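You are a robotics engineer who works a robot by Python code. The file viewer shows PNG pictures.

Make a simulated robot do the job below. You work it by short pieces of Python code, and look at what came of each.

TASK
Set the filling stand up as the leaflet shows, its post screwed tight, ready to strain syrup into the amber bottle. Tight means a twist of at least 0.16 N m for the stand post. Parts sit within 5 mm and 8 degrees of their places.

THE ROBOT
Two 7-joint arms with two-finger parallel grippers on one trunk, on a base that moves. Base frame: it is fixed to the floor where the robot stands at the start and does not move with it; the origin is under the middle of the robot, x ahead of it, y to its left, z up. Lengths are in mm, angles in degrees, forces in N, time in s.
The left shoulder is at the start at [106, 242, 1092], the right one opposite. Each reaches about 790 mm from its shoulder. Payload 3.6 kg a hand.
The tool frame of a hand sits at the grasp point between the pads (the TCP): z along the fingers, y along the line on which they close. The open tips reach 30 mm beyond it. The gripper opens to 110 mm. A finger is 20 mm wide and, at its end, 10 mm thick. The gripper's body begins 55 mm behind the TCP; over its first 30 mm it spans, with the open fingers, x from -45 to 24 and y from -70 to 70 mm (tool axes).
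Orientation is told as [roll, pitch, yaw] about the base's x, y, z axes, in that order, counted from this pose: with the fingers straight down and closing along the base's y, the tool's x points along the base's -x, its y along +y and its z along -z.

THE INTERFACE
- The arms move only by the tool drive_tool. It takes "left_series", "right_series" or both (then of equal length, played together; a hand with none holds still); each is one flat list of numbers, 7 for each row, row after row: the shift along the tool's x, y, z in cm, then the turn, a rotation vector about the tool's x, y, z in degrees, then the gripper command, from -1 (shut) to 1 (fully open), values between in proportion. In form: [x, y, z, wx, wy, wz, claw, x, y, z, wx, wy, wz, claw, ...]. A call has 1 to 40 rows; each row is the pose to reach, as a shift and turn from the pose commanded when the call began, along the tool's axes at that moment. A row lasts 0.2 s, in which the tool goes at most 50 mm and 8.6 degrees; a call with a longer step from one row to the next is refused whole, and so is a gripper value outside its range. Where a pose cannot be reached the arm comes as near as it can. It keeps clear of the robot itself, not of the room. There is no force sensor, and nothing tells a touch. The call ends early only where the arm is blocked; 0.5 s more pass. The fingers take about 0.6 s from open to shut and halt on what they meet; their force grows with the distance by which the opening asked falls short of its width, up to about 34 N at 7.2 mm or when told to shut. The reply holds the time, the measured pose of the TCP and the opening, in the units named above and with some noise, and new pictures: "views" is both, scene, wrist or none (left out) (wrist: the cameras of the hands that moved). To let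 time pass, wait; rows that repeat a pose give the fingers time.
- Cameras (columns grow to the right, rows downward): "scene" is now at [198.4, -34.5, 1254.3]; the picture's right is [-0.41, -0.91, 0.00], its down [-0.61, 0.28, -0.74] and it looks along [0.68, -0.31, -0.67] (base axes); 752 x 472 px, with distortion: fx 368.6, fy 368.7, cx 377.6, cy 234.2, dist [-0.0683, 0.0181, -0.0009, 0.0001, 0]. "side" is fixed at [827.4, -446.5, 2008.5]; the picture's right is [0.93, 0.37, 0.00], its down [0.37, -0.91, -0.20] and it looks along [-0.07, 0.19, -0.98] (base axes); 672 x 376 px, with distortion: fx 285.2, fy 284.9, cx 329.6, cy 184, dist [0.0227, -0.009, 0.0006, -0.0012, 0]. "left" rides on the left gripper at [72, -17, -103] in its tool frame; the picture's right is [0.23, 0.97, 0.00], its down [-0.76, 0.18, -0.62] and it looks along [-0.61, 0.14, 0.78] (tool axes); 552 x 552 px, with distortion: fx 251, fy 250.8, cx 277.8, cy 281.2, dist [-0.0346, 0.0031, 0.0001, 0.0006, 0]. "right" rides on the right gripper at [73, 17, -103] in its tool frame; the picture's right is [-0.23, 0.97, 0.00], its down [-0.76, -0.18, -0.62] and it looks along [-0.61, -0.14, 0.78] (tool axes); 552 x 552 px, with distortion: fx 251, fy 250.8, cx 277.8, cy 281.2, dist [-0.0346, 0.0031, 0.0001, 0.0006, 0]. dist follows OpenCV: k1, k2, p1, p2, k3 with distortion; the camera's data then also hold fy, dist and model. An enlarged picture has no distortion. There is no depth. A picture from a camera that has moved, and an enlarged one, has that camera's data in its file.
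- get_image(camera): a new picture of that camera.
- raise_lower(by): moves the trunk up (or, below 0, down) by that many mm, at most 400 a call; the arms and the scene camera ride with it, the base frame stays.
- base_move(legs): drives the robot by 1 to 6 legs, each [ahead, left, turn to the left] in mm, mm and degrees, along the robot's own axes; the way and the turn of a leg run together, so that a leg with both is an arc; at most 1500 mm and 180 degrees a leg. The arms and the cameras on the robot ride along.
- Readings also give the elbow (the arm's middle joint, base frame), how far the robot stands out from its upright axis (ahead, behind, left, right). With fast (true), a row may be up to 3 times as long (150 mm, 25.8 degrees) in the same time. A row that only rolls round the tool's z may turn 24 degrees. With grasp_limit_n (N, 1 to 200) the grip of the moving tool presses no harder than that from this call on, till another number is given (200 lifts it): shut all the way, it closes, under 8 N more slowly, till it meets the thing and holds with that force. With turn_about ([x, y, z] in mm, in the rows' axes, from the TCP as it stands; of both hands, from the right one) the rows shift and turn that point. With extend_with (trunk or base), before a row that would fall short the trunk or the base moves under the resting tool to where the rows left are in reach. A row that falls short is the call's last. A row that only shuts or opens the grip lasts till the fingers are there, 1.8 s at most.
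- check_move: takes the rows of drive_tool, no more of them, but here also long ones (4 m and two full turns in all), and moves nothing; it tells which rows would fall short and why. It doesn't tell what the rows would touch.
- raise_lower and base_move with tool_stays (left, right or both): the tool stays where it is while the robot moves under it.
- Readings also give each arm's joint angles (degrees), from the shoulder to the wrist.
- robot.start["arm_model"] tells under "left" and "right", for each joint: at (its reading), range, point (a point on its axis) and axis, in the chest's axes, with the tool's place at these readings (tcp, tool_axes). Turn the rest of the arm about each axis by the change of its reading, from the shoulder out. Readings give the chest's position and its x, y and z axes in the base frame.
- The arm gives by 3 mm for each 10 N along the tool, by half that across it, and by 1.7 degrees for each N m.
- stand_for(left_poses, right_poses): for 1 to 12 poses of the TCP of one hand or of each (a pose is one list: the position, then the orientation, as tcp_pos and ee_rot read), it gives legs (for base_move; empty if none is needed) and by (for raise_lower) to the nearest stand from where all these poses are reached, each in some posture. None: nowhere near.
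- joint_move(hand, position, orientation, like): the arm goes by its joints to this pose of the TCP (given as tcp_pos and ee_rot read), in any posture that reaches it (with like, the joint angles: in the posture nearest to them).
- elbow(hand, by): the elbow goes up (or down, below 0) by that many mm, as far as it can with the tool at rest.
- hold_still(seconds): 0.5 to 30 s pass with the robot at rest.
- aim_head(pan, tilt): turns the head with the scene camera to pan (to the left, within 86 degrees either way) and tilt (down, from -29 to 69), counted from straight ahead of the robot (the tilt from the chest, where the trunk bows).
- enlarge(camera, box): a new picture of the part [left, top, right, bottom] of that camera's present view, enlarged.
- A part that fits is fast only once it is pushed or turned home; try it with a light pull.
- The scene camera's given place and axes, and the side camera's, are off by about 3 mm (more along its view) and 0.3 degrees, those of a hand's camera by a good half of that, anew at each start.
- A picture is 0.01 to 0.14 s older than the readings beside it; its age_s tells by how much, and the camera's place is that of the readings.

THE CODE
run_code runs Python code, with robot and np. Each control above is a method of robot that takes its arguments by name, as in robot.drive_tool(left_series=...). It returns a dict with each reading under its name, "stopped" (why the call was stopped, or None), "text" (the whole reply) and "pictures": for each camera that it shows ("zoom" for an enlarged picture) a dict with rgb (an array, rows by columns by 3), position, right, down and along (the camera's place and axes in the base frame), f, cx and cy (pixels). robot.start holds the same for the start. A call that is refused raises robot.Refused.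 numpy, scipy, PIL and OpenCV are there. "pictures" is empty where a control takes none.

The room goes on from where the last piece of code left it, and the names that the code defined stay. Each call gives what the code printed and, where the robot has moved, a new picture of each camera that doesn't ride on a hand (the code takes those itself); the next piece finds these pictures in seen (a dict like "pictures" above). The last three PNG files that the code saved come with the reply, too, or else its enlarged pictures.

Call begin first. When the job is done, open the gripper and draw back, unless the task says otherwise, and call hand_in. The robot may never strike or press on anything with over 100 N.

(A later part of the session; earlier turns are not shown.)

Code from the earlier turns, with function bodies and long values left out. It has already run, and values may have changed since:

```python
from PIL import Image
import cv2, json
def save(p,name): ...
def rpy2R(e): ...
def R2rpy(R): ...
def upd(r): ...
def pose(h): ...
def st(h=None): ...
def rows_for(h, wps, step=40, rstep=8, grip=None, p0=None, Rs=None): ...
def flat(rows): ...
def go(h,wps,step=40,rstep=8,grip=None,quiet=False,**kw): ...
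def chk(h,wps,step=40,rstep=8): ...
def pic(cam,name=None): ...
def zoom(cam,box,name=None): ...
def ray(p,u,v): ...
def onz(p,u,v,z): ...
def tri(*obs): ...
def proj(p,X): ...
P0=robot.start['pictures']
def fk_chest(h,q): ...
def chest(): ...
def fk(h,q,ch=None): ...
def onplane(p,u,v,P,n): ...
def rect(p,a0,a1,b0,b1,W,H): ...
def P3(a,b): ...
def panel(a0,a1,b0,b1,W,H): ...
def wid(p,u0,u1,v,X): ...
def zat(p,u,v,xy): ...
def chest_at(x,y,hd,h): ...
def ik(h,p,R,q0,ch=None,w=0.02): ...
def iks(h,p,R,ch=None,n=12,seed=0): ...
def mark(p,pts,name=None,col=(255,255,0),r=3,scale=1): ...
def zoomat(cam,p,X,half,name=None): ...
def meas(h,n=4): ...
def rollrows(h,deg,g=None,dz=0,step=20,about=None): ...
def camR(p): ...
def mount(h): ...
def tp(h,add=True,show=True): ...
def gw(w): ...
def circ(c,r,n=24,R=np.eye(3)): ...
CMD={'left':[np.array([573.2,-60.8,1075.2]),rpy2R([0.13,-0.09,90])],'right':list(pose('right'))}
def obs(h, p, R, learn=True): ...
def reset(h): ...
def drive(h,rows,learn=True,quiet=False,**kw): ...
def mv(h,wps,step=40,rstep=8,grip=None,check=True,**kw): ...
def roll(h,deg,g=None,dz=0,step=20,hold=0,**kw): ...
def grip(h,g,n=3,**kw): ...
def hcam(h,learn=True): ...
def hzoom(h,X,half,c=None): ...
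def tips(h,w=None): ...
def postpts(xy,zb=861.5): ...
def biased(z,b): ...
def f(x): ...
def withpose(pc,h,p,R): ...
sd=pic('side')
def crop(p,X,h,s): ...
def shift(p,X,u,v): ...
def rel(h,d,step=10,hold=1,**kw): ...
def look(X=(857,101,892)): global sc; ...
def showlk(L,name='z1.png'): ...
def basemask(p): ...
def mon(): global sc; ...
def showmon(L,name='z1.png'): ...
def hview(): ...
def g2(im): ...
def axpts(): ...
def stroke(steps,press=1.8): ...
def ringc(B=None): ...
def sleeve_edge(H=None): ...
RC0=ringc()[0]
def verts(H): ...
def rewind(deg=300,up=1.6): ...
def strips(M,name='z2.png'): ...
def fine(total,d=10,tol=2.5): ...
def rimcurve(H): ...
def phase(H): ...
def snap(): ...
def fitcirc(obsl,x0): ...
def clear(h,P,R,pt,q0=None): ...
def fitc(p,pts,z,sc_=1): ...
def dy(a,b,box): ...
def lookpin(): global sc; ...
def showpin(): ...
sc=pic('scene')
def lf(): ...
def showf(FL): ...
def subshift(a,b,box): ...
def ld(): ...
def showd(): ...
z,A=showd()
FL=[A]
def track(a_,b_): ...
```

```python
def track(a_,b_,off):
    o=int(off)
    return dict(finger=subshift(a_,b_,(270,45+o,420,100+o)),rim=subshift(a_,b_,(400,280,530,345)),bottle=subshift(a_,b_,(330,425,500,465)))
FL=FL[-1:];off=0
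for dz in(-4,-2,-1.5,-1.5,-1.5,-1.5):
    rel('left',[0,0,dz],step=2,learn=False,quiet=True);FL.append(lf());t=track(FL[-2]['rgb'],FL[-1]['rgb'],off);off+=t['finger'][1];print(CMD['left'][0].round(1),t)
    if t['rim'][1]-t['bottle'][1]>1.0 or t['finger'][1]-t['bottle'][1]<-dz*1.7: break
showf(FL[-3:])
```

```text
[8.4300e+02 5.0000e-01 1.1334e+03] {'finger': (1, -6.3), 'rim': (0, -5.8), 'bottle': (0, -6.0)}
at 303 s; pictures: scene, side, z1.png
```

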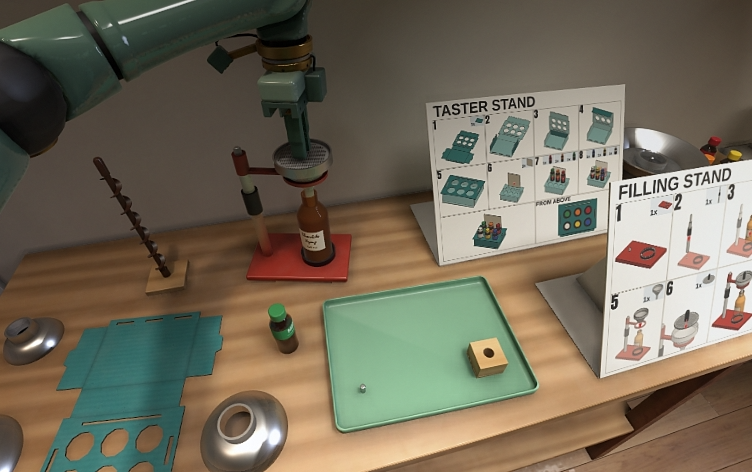

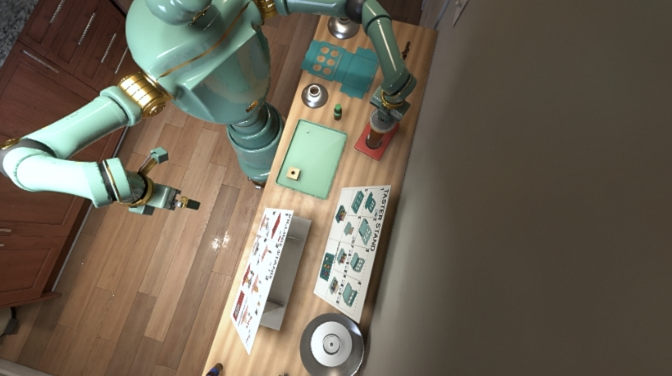

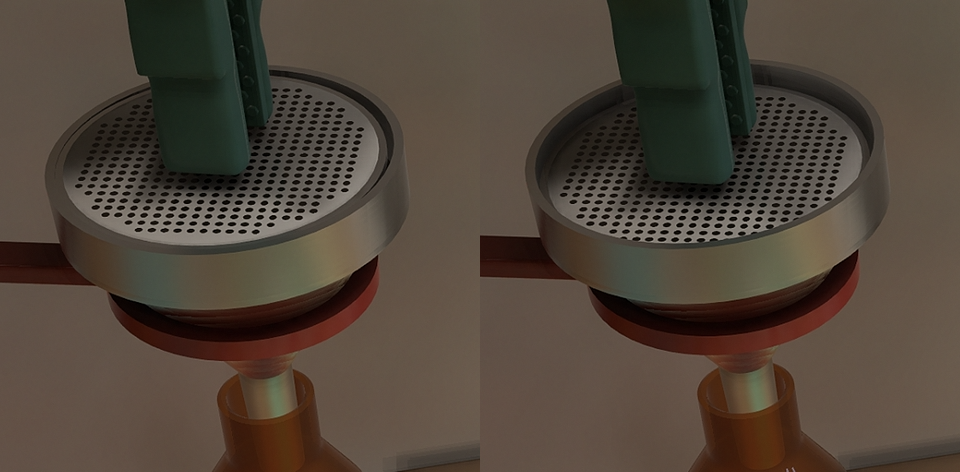

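```python
def track(a_,b_,off):
    o=int(off)
    return dict(finger=subshift(a_,b_,(312,65+o,385,125+o)),rim=subshift(a_,b_,(400,275,530,340)),bottle=subshift(a_,b_,(330,420,500,455)))
print(track(FL[-2]['rgb'],FL[-1]['rgb'],-10))
FL=FL[-1:];off=0
for dz in(-2,-1.5,-1.5,-1.5,-1.5,-1.5):
    rel('left',[0,0,dz],step=2,learn=False,quiet=True);FL.append(lf());t=track(FL[-2]['rgb'],FL[-1]['rgb'],off);off+=t['finger'][1];print(CMD['left'][0].round(1),t)
    if t['rim'][1]-t['bottle'][1]>1.0 or t['finger'][1]-t['bottle'][1]<-dz*1.7: break
showf(FL[-3:])
```

```text
{'finger': (4, 9.6), 'rim': (0, -5.8), 'bottle': (0, -6.0)}
[8.4300e+02 5.0000e-01 1.1314e+03] {'finger': (1, 13.1), 'rim': (2, 5.8), 'bottle': (2, 6.2)}
[8.4300e+02 5.0000e-01 1.1299e+03] {'finger': (-1, -4.9), 'rim': (-3, -5.2), 'bottle': (-2, -6.0)}
at 304 s; pictures: scene, side, z1.png
```

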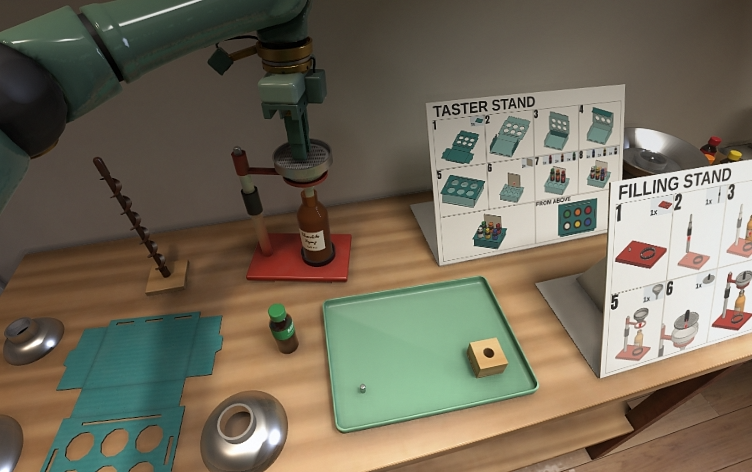

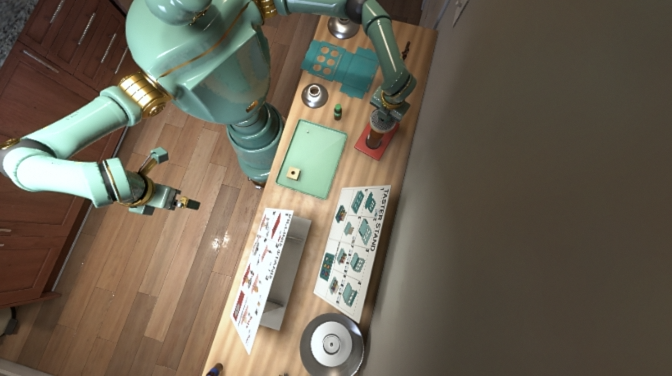

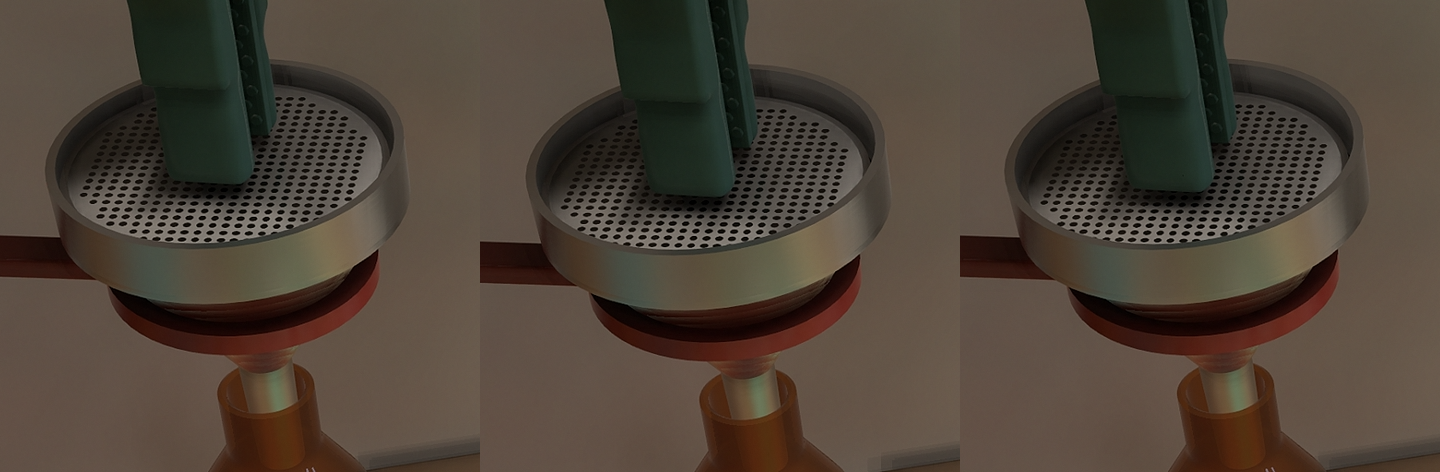

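```python
rel('left',[0,0,0.9],learn=False,quiet=True)
drive('left',[[0,0,0,0,0,0,gw(w)] for w in(17,22,30,34,34)],learn=False)
FL=FL[-1:]+[lf()]
mv('left',[(CMD['left'][0]+[0,0,40],None)],step=8)
mv('left',[([842.4,-0.5,1215],[0,0,-99],gw(100)),(None,None),(None,None)],step=20)
FL.append(lf());showf(FL)
UV=[hzoom('left',[841.5,-0.5,1098],75)]
roll('left',-90,hold=2)
UV.append(hzoom('left',[841.5,-0.5,1098],75))
Image.fromarray(cv2.resize(np.hstack([z['rgb'] for z in UV]),None,fx=1.5,fy=1.5,interpolation=cv2.INTER_CUBIC)).save('z2.png')
```

```text
left cmd [8.4300e+02 5.0000e-01 1.1308e+03] [  -0.    -0.  -103.6] read-cmd [-0.1 -0.1 -0.6] [-0.16 -0.29  0.11] w 33.9 q [ 104.   34.  -90.   68.  135. -119.   -7.] t 305.8
left cmd [8.4280e+02 4.0000e-01 1.1708e+03] [   0.    -0.  -103.6] read-cmd [-3.3 -1.4 -0.9] [-0.16 -0.29  0.11] w 33.9 q [ 109.   33.  -91.   66.  141. -124.   -5.] t 307.3
left cmd [ 8.423e+02 -6.000e-01  1.215e+03] [  0.   0. -99.] read-cmd [-1.1 -0.7 -0.3] [-0.03 -0.2  -0.  ] w 100.0 q [ 114.   30.  -93.   60.  148. -130.    0.] t 308.5
left cmd [ 8.4230e+02 -5.0000e-01  1.2149e+03] [-0. -0. -9.] read-cmd [-0.7  0.  -0.2] [-0.01 -0.07  0.  ] w 100.0 q [ 124.   28. -113.   60.  154. -117.   80.] t 310.0
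at 310 s; pictures: scene, side, z1.png, z2.png
```

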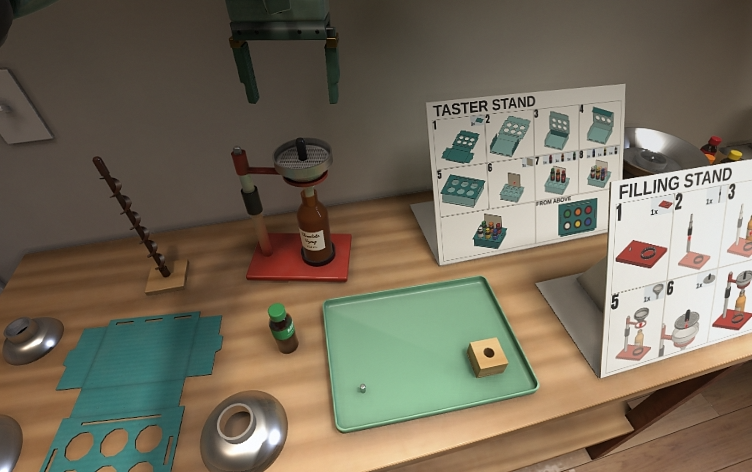

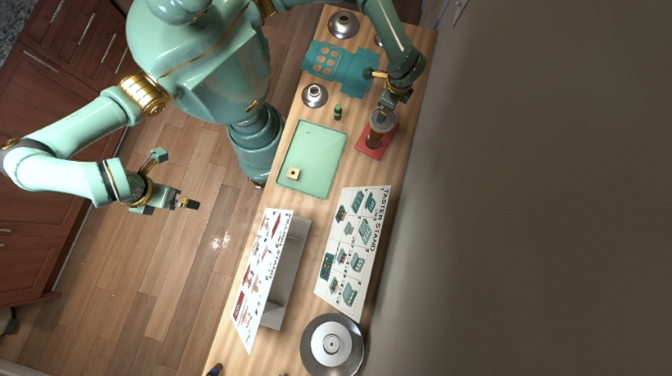

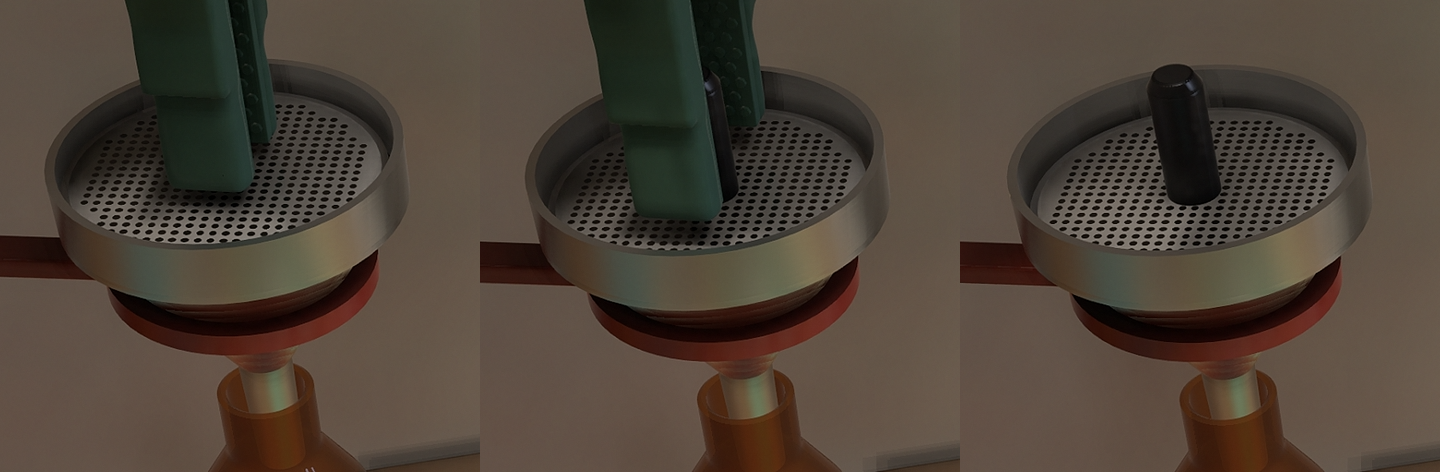

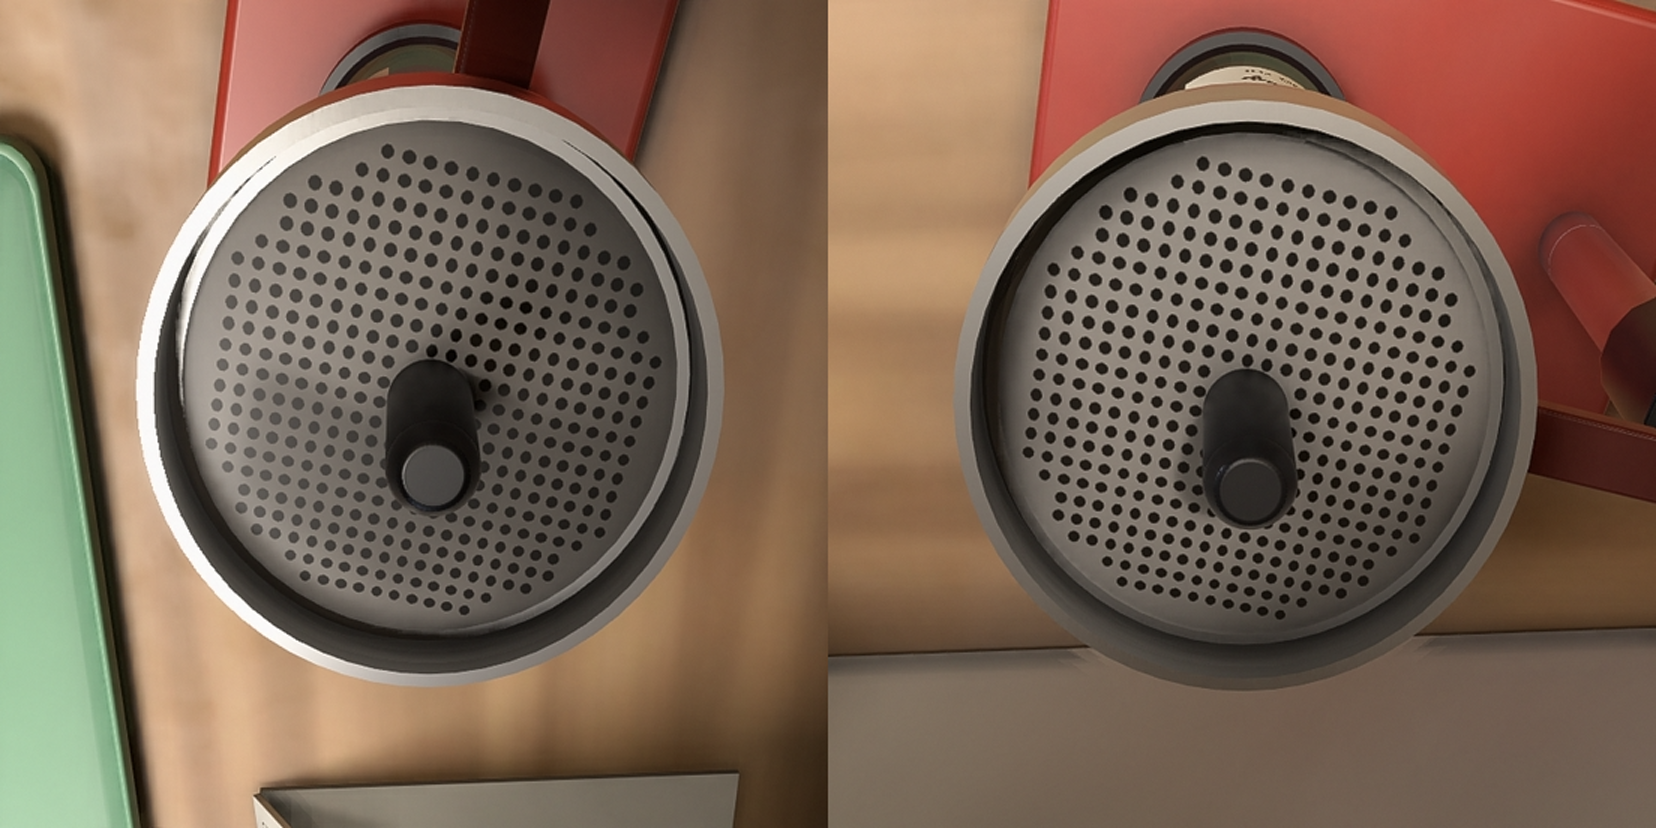

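```python
print('rim',fitc(UV[0],[(136,385),(724,388),(432,86),(430,687)],1103,1.5)[0],fitc(UV[1],[(126,400),(709,402),(420,101),(418,690)],1103,1.5)[0])
print('knob top',tri((UV[0],433/1.5,478/1.5),(UV[1],422/1.5,491/1.5)))
mv('left',[([740,40,1225],None,1.0),([620,200,1225],[0,0,-20])],step=30)
upd(robot.hold_still(seconds=5))
upd(robot.aim_head(pan=24,tilt=34))
sc=pic('scene');A=zoomat('scene',sc,[848,45,1000],85,'z1.png');B=zoomat('side',sd,[845,40,1000],36,'z2.png')
s1_=pic('side');Image.fromarray(cv2.resize(np.hstack([P0['side']['rgb'][:,190:450],s1_['rgb'][:,190:450]]),None,fx=2.5,fy=2.5,interpolation=cv2.INTER_CUBIC)).save('z3.png')
print('base ring shift px',ringc(zoom('side',[340,105,420,165]))[0]-RC0 if False else '');st()
```

```text
rim [843.13   0.97  45.97] [ 8.4203e+02 -6.9000e-01  4.5560e+01]
knob top (array([8.4360e+02, 1.0000e-01, 1.1225e+03]), array([0., 0.]))
Traceback (most recent call last):
  File "code90", line 4, in <module>
    mv('left',[([740,40,1225],None,1.0),([620,200,1225],[0,0,-20])],step=30)
    ~~^^^^^^^^^^^^^^^^^^^^^^^^^^^^^^^^^^^^^^^^^^^^^^^^^^^^^^^^^^^^^^^^^^^^^^
  File "code25", line 28, in mv
    if 'every row' not in t: raise RuntimeError(t)
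                             ^^^^^^^^^^^^^^^^^^^^^
RuntimeError: left hand would fall short: row 11 (row 11: joint 1, 5 at its end (1 is at the shoulder); short by 20.0 mm and 1.0 degrees; another posture of the arm reaches the last pose; with extend_with the robot looks for a place from which the rows are in reach)
at 310 s; pictures: scene, side
```

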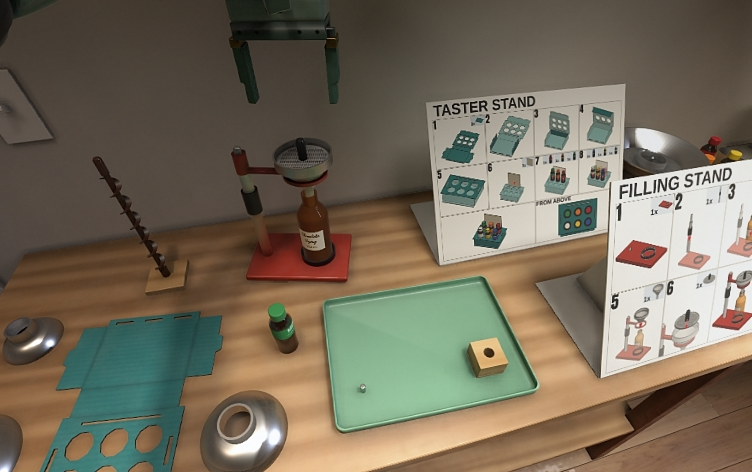

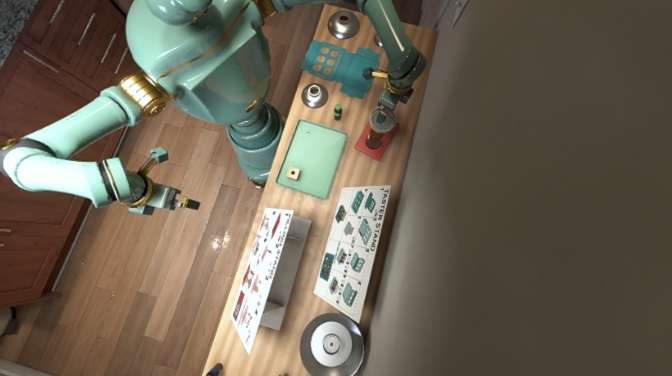

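```python
mv('left',[([740,40,1225],None,1.0),([690,130,1235],[0,0,-20])],step=30)
r=upd(robot.base_move(legs=[[-110,-45,0]]));print(r['stopped'])
upd(robot.hold_still(seconds=5))
upd(robot.aim_head(pan=24,tilt=32))
sc=pic('scene');A=zoomat('scene',sc,[848,45,1000],75,'z1.png');B=zoomat('side',sd,[845,40,1000],36,'z2.png')
s1_=pic('side');Image.fromarray(cv2.resize(np.hstack([P0['side']['rgb'][:,190:450],s1_['rgb'][:,190:450]]),None,fx=2.5,fy=2.5,interpolation=cv2.INTER_CUBIC)).save('z3.png');st()
```

```text
left cmd [ 689.8  130.  1234.8] [ -0.   0. -20.] read-cmd [-3.2 -0.6 -2.3] [-0.28  0.1  -0.3 ] w 110.0 q [ 145.   62. -116.  111.  160. -123.   91.] t 312.1
None
left [566.5, 128.4, 1232.8] [-0.3, 0.0, -20.3] w 110.0 q [145.4, 62.1, -116.3, 111.3, 160.0, -123.5, 90.9] el [442.2, 380.2, 1363.8]
right [304.7, -500.1, 1322.2] [0.0, -0.2, -81.7] w 109.9 q [163.3, 57.1, -128.2, 97.3, -107.7, 137.9, -138.9] el [35.3, -530.7, 1406.7]
 t 319.6 stopped None base [84.2, -19.8, -22.2] trunk [-357.0, 406.0]
at 320 s; pictures: scene, side, z1.png, z2.png, z3.png
```

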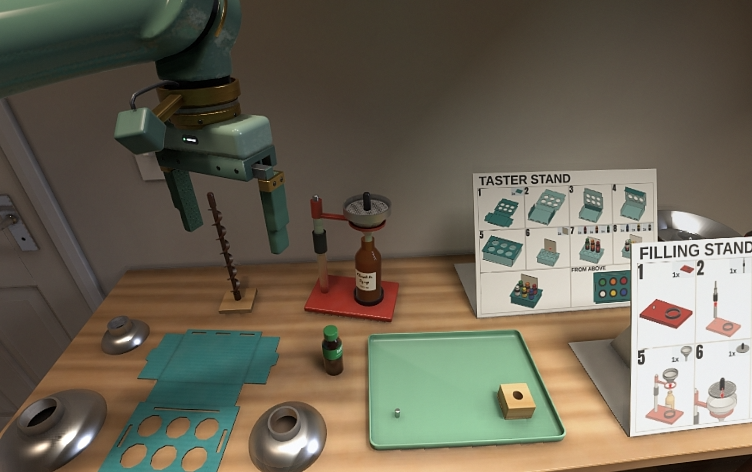

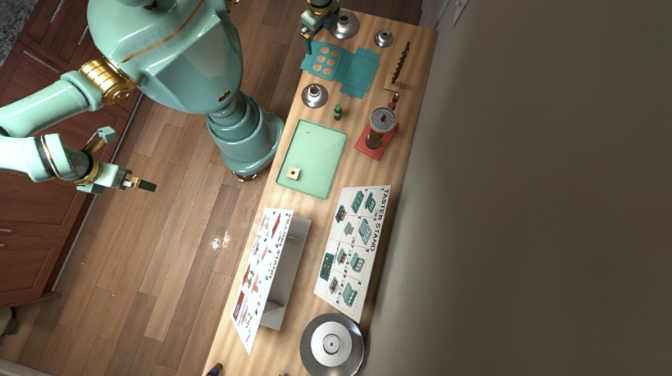

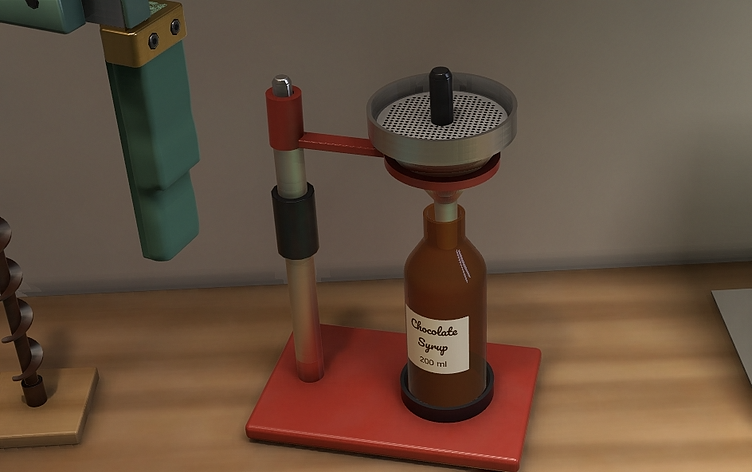

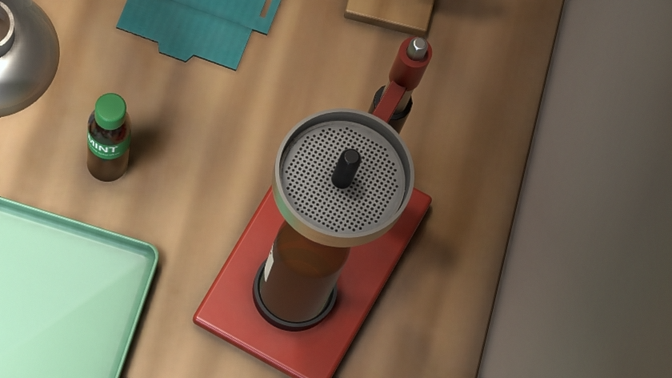

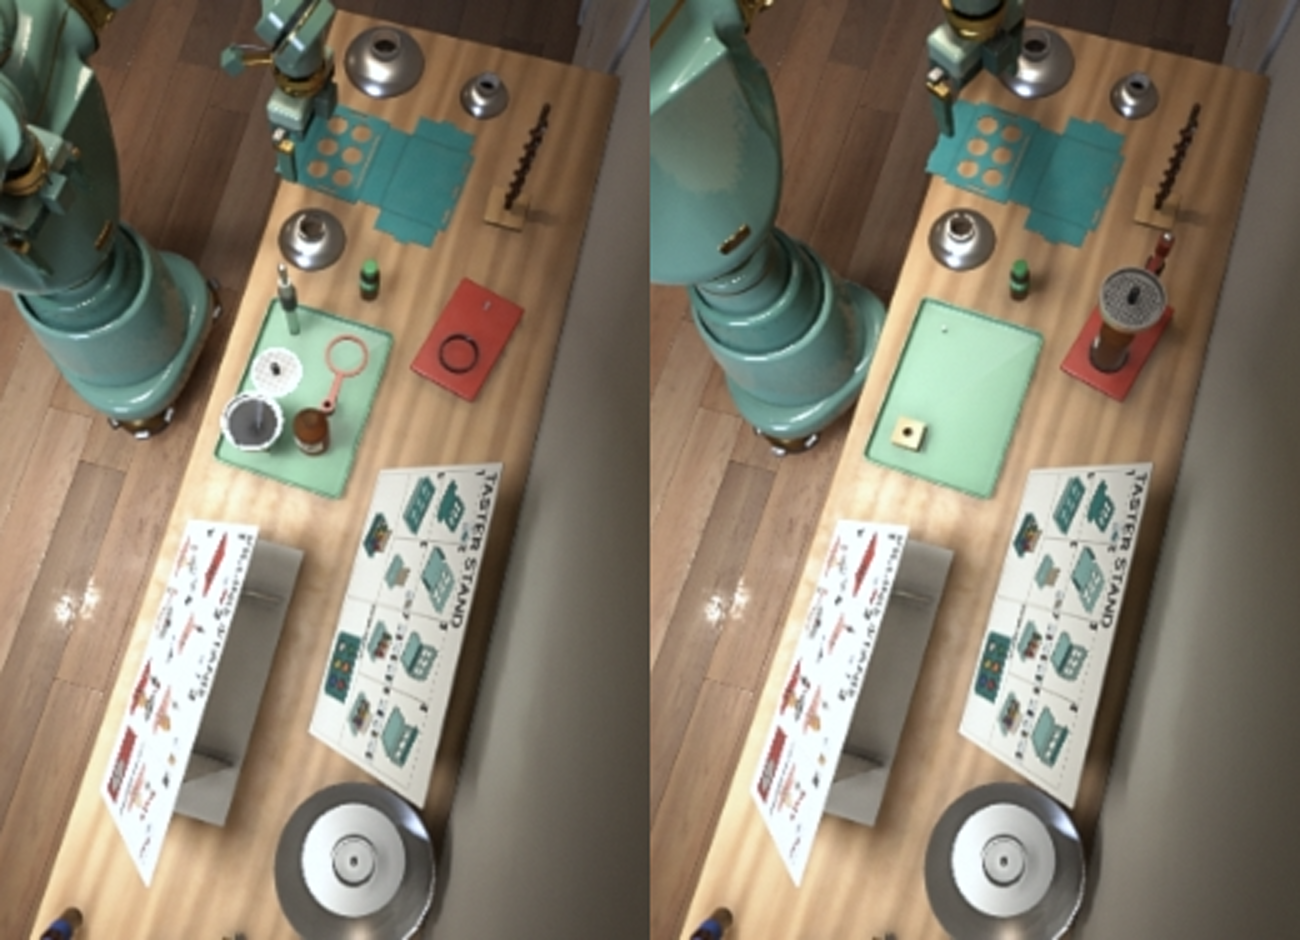

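Request:
hand_in()

```text
Handed in.
```

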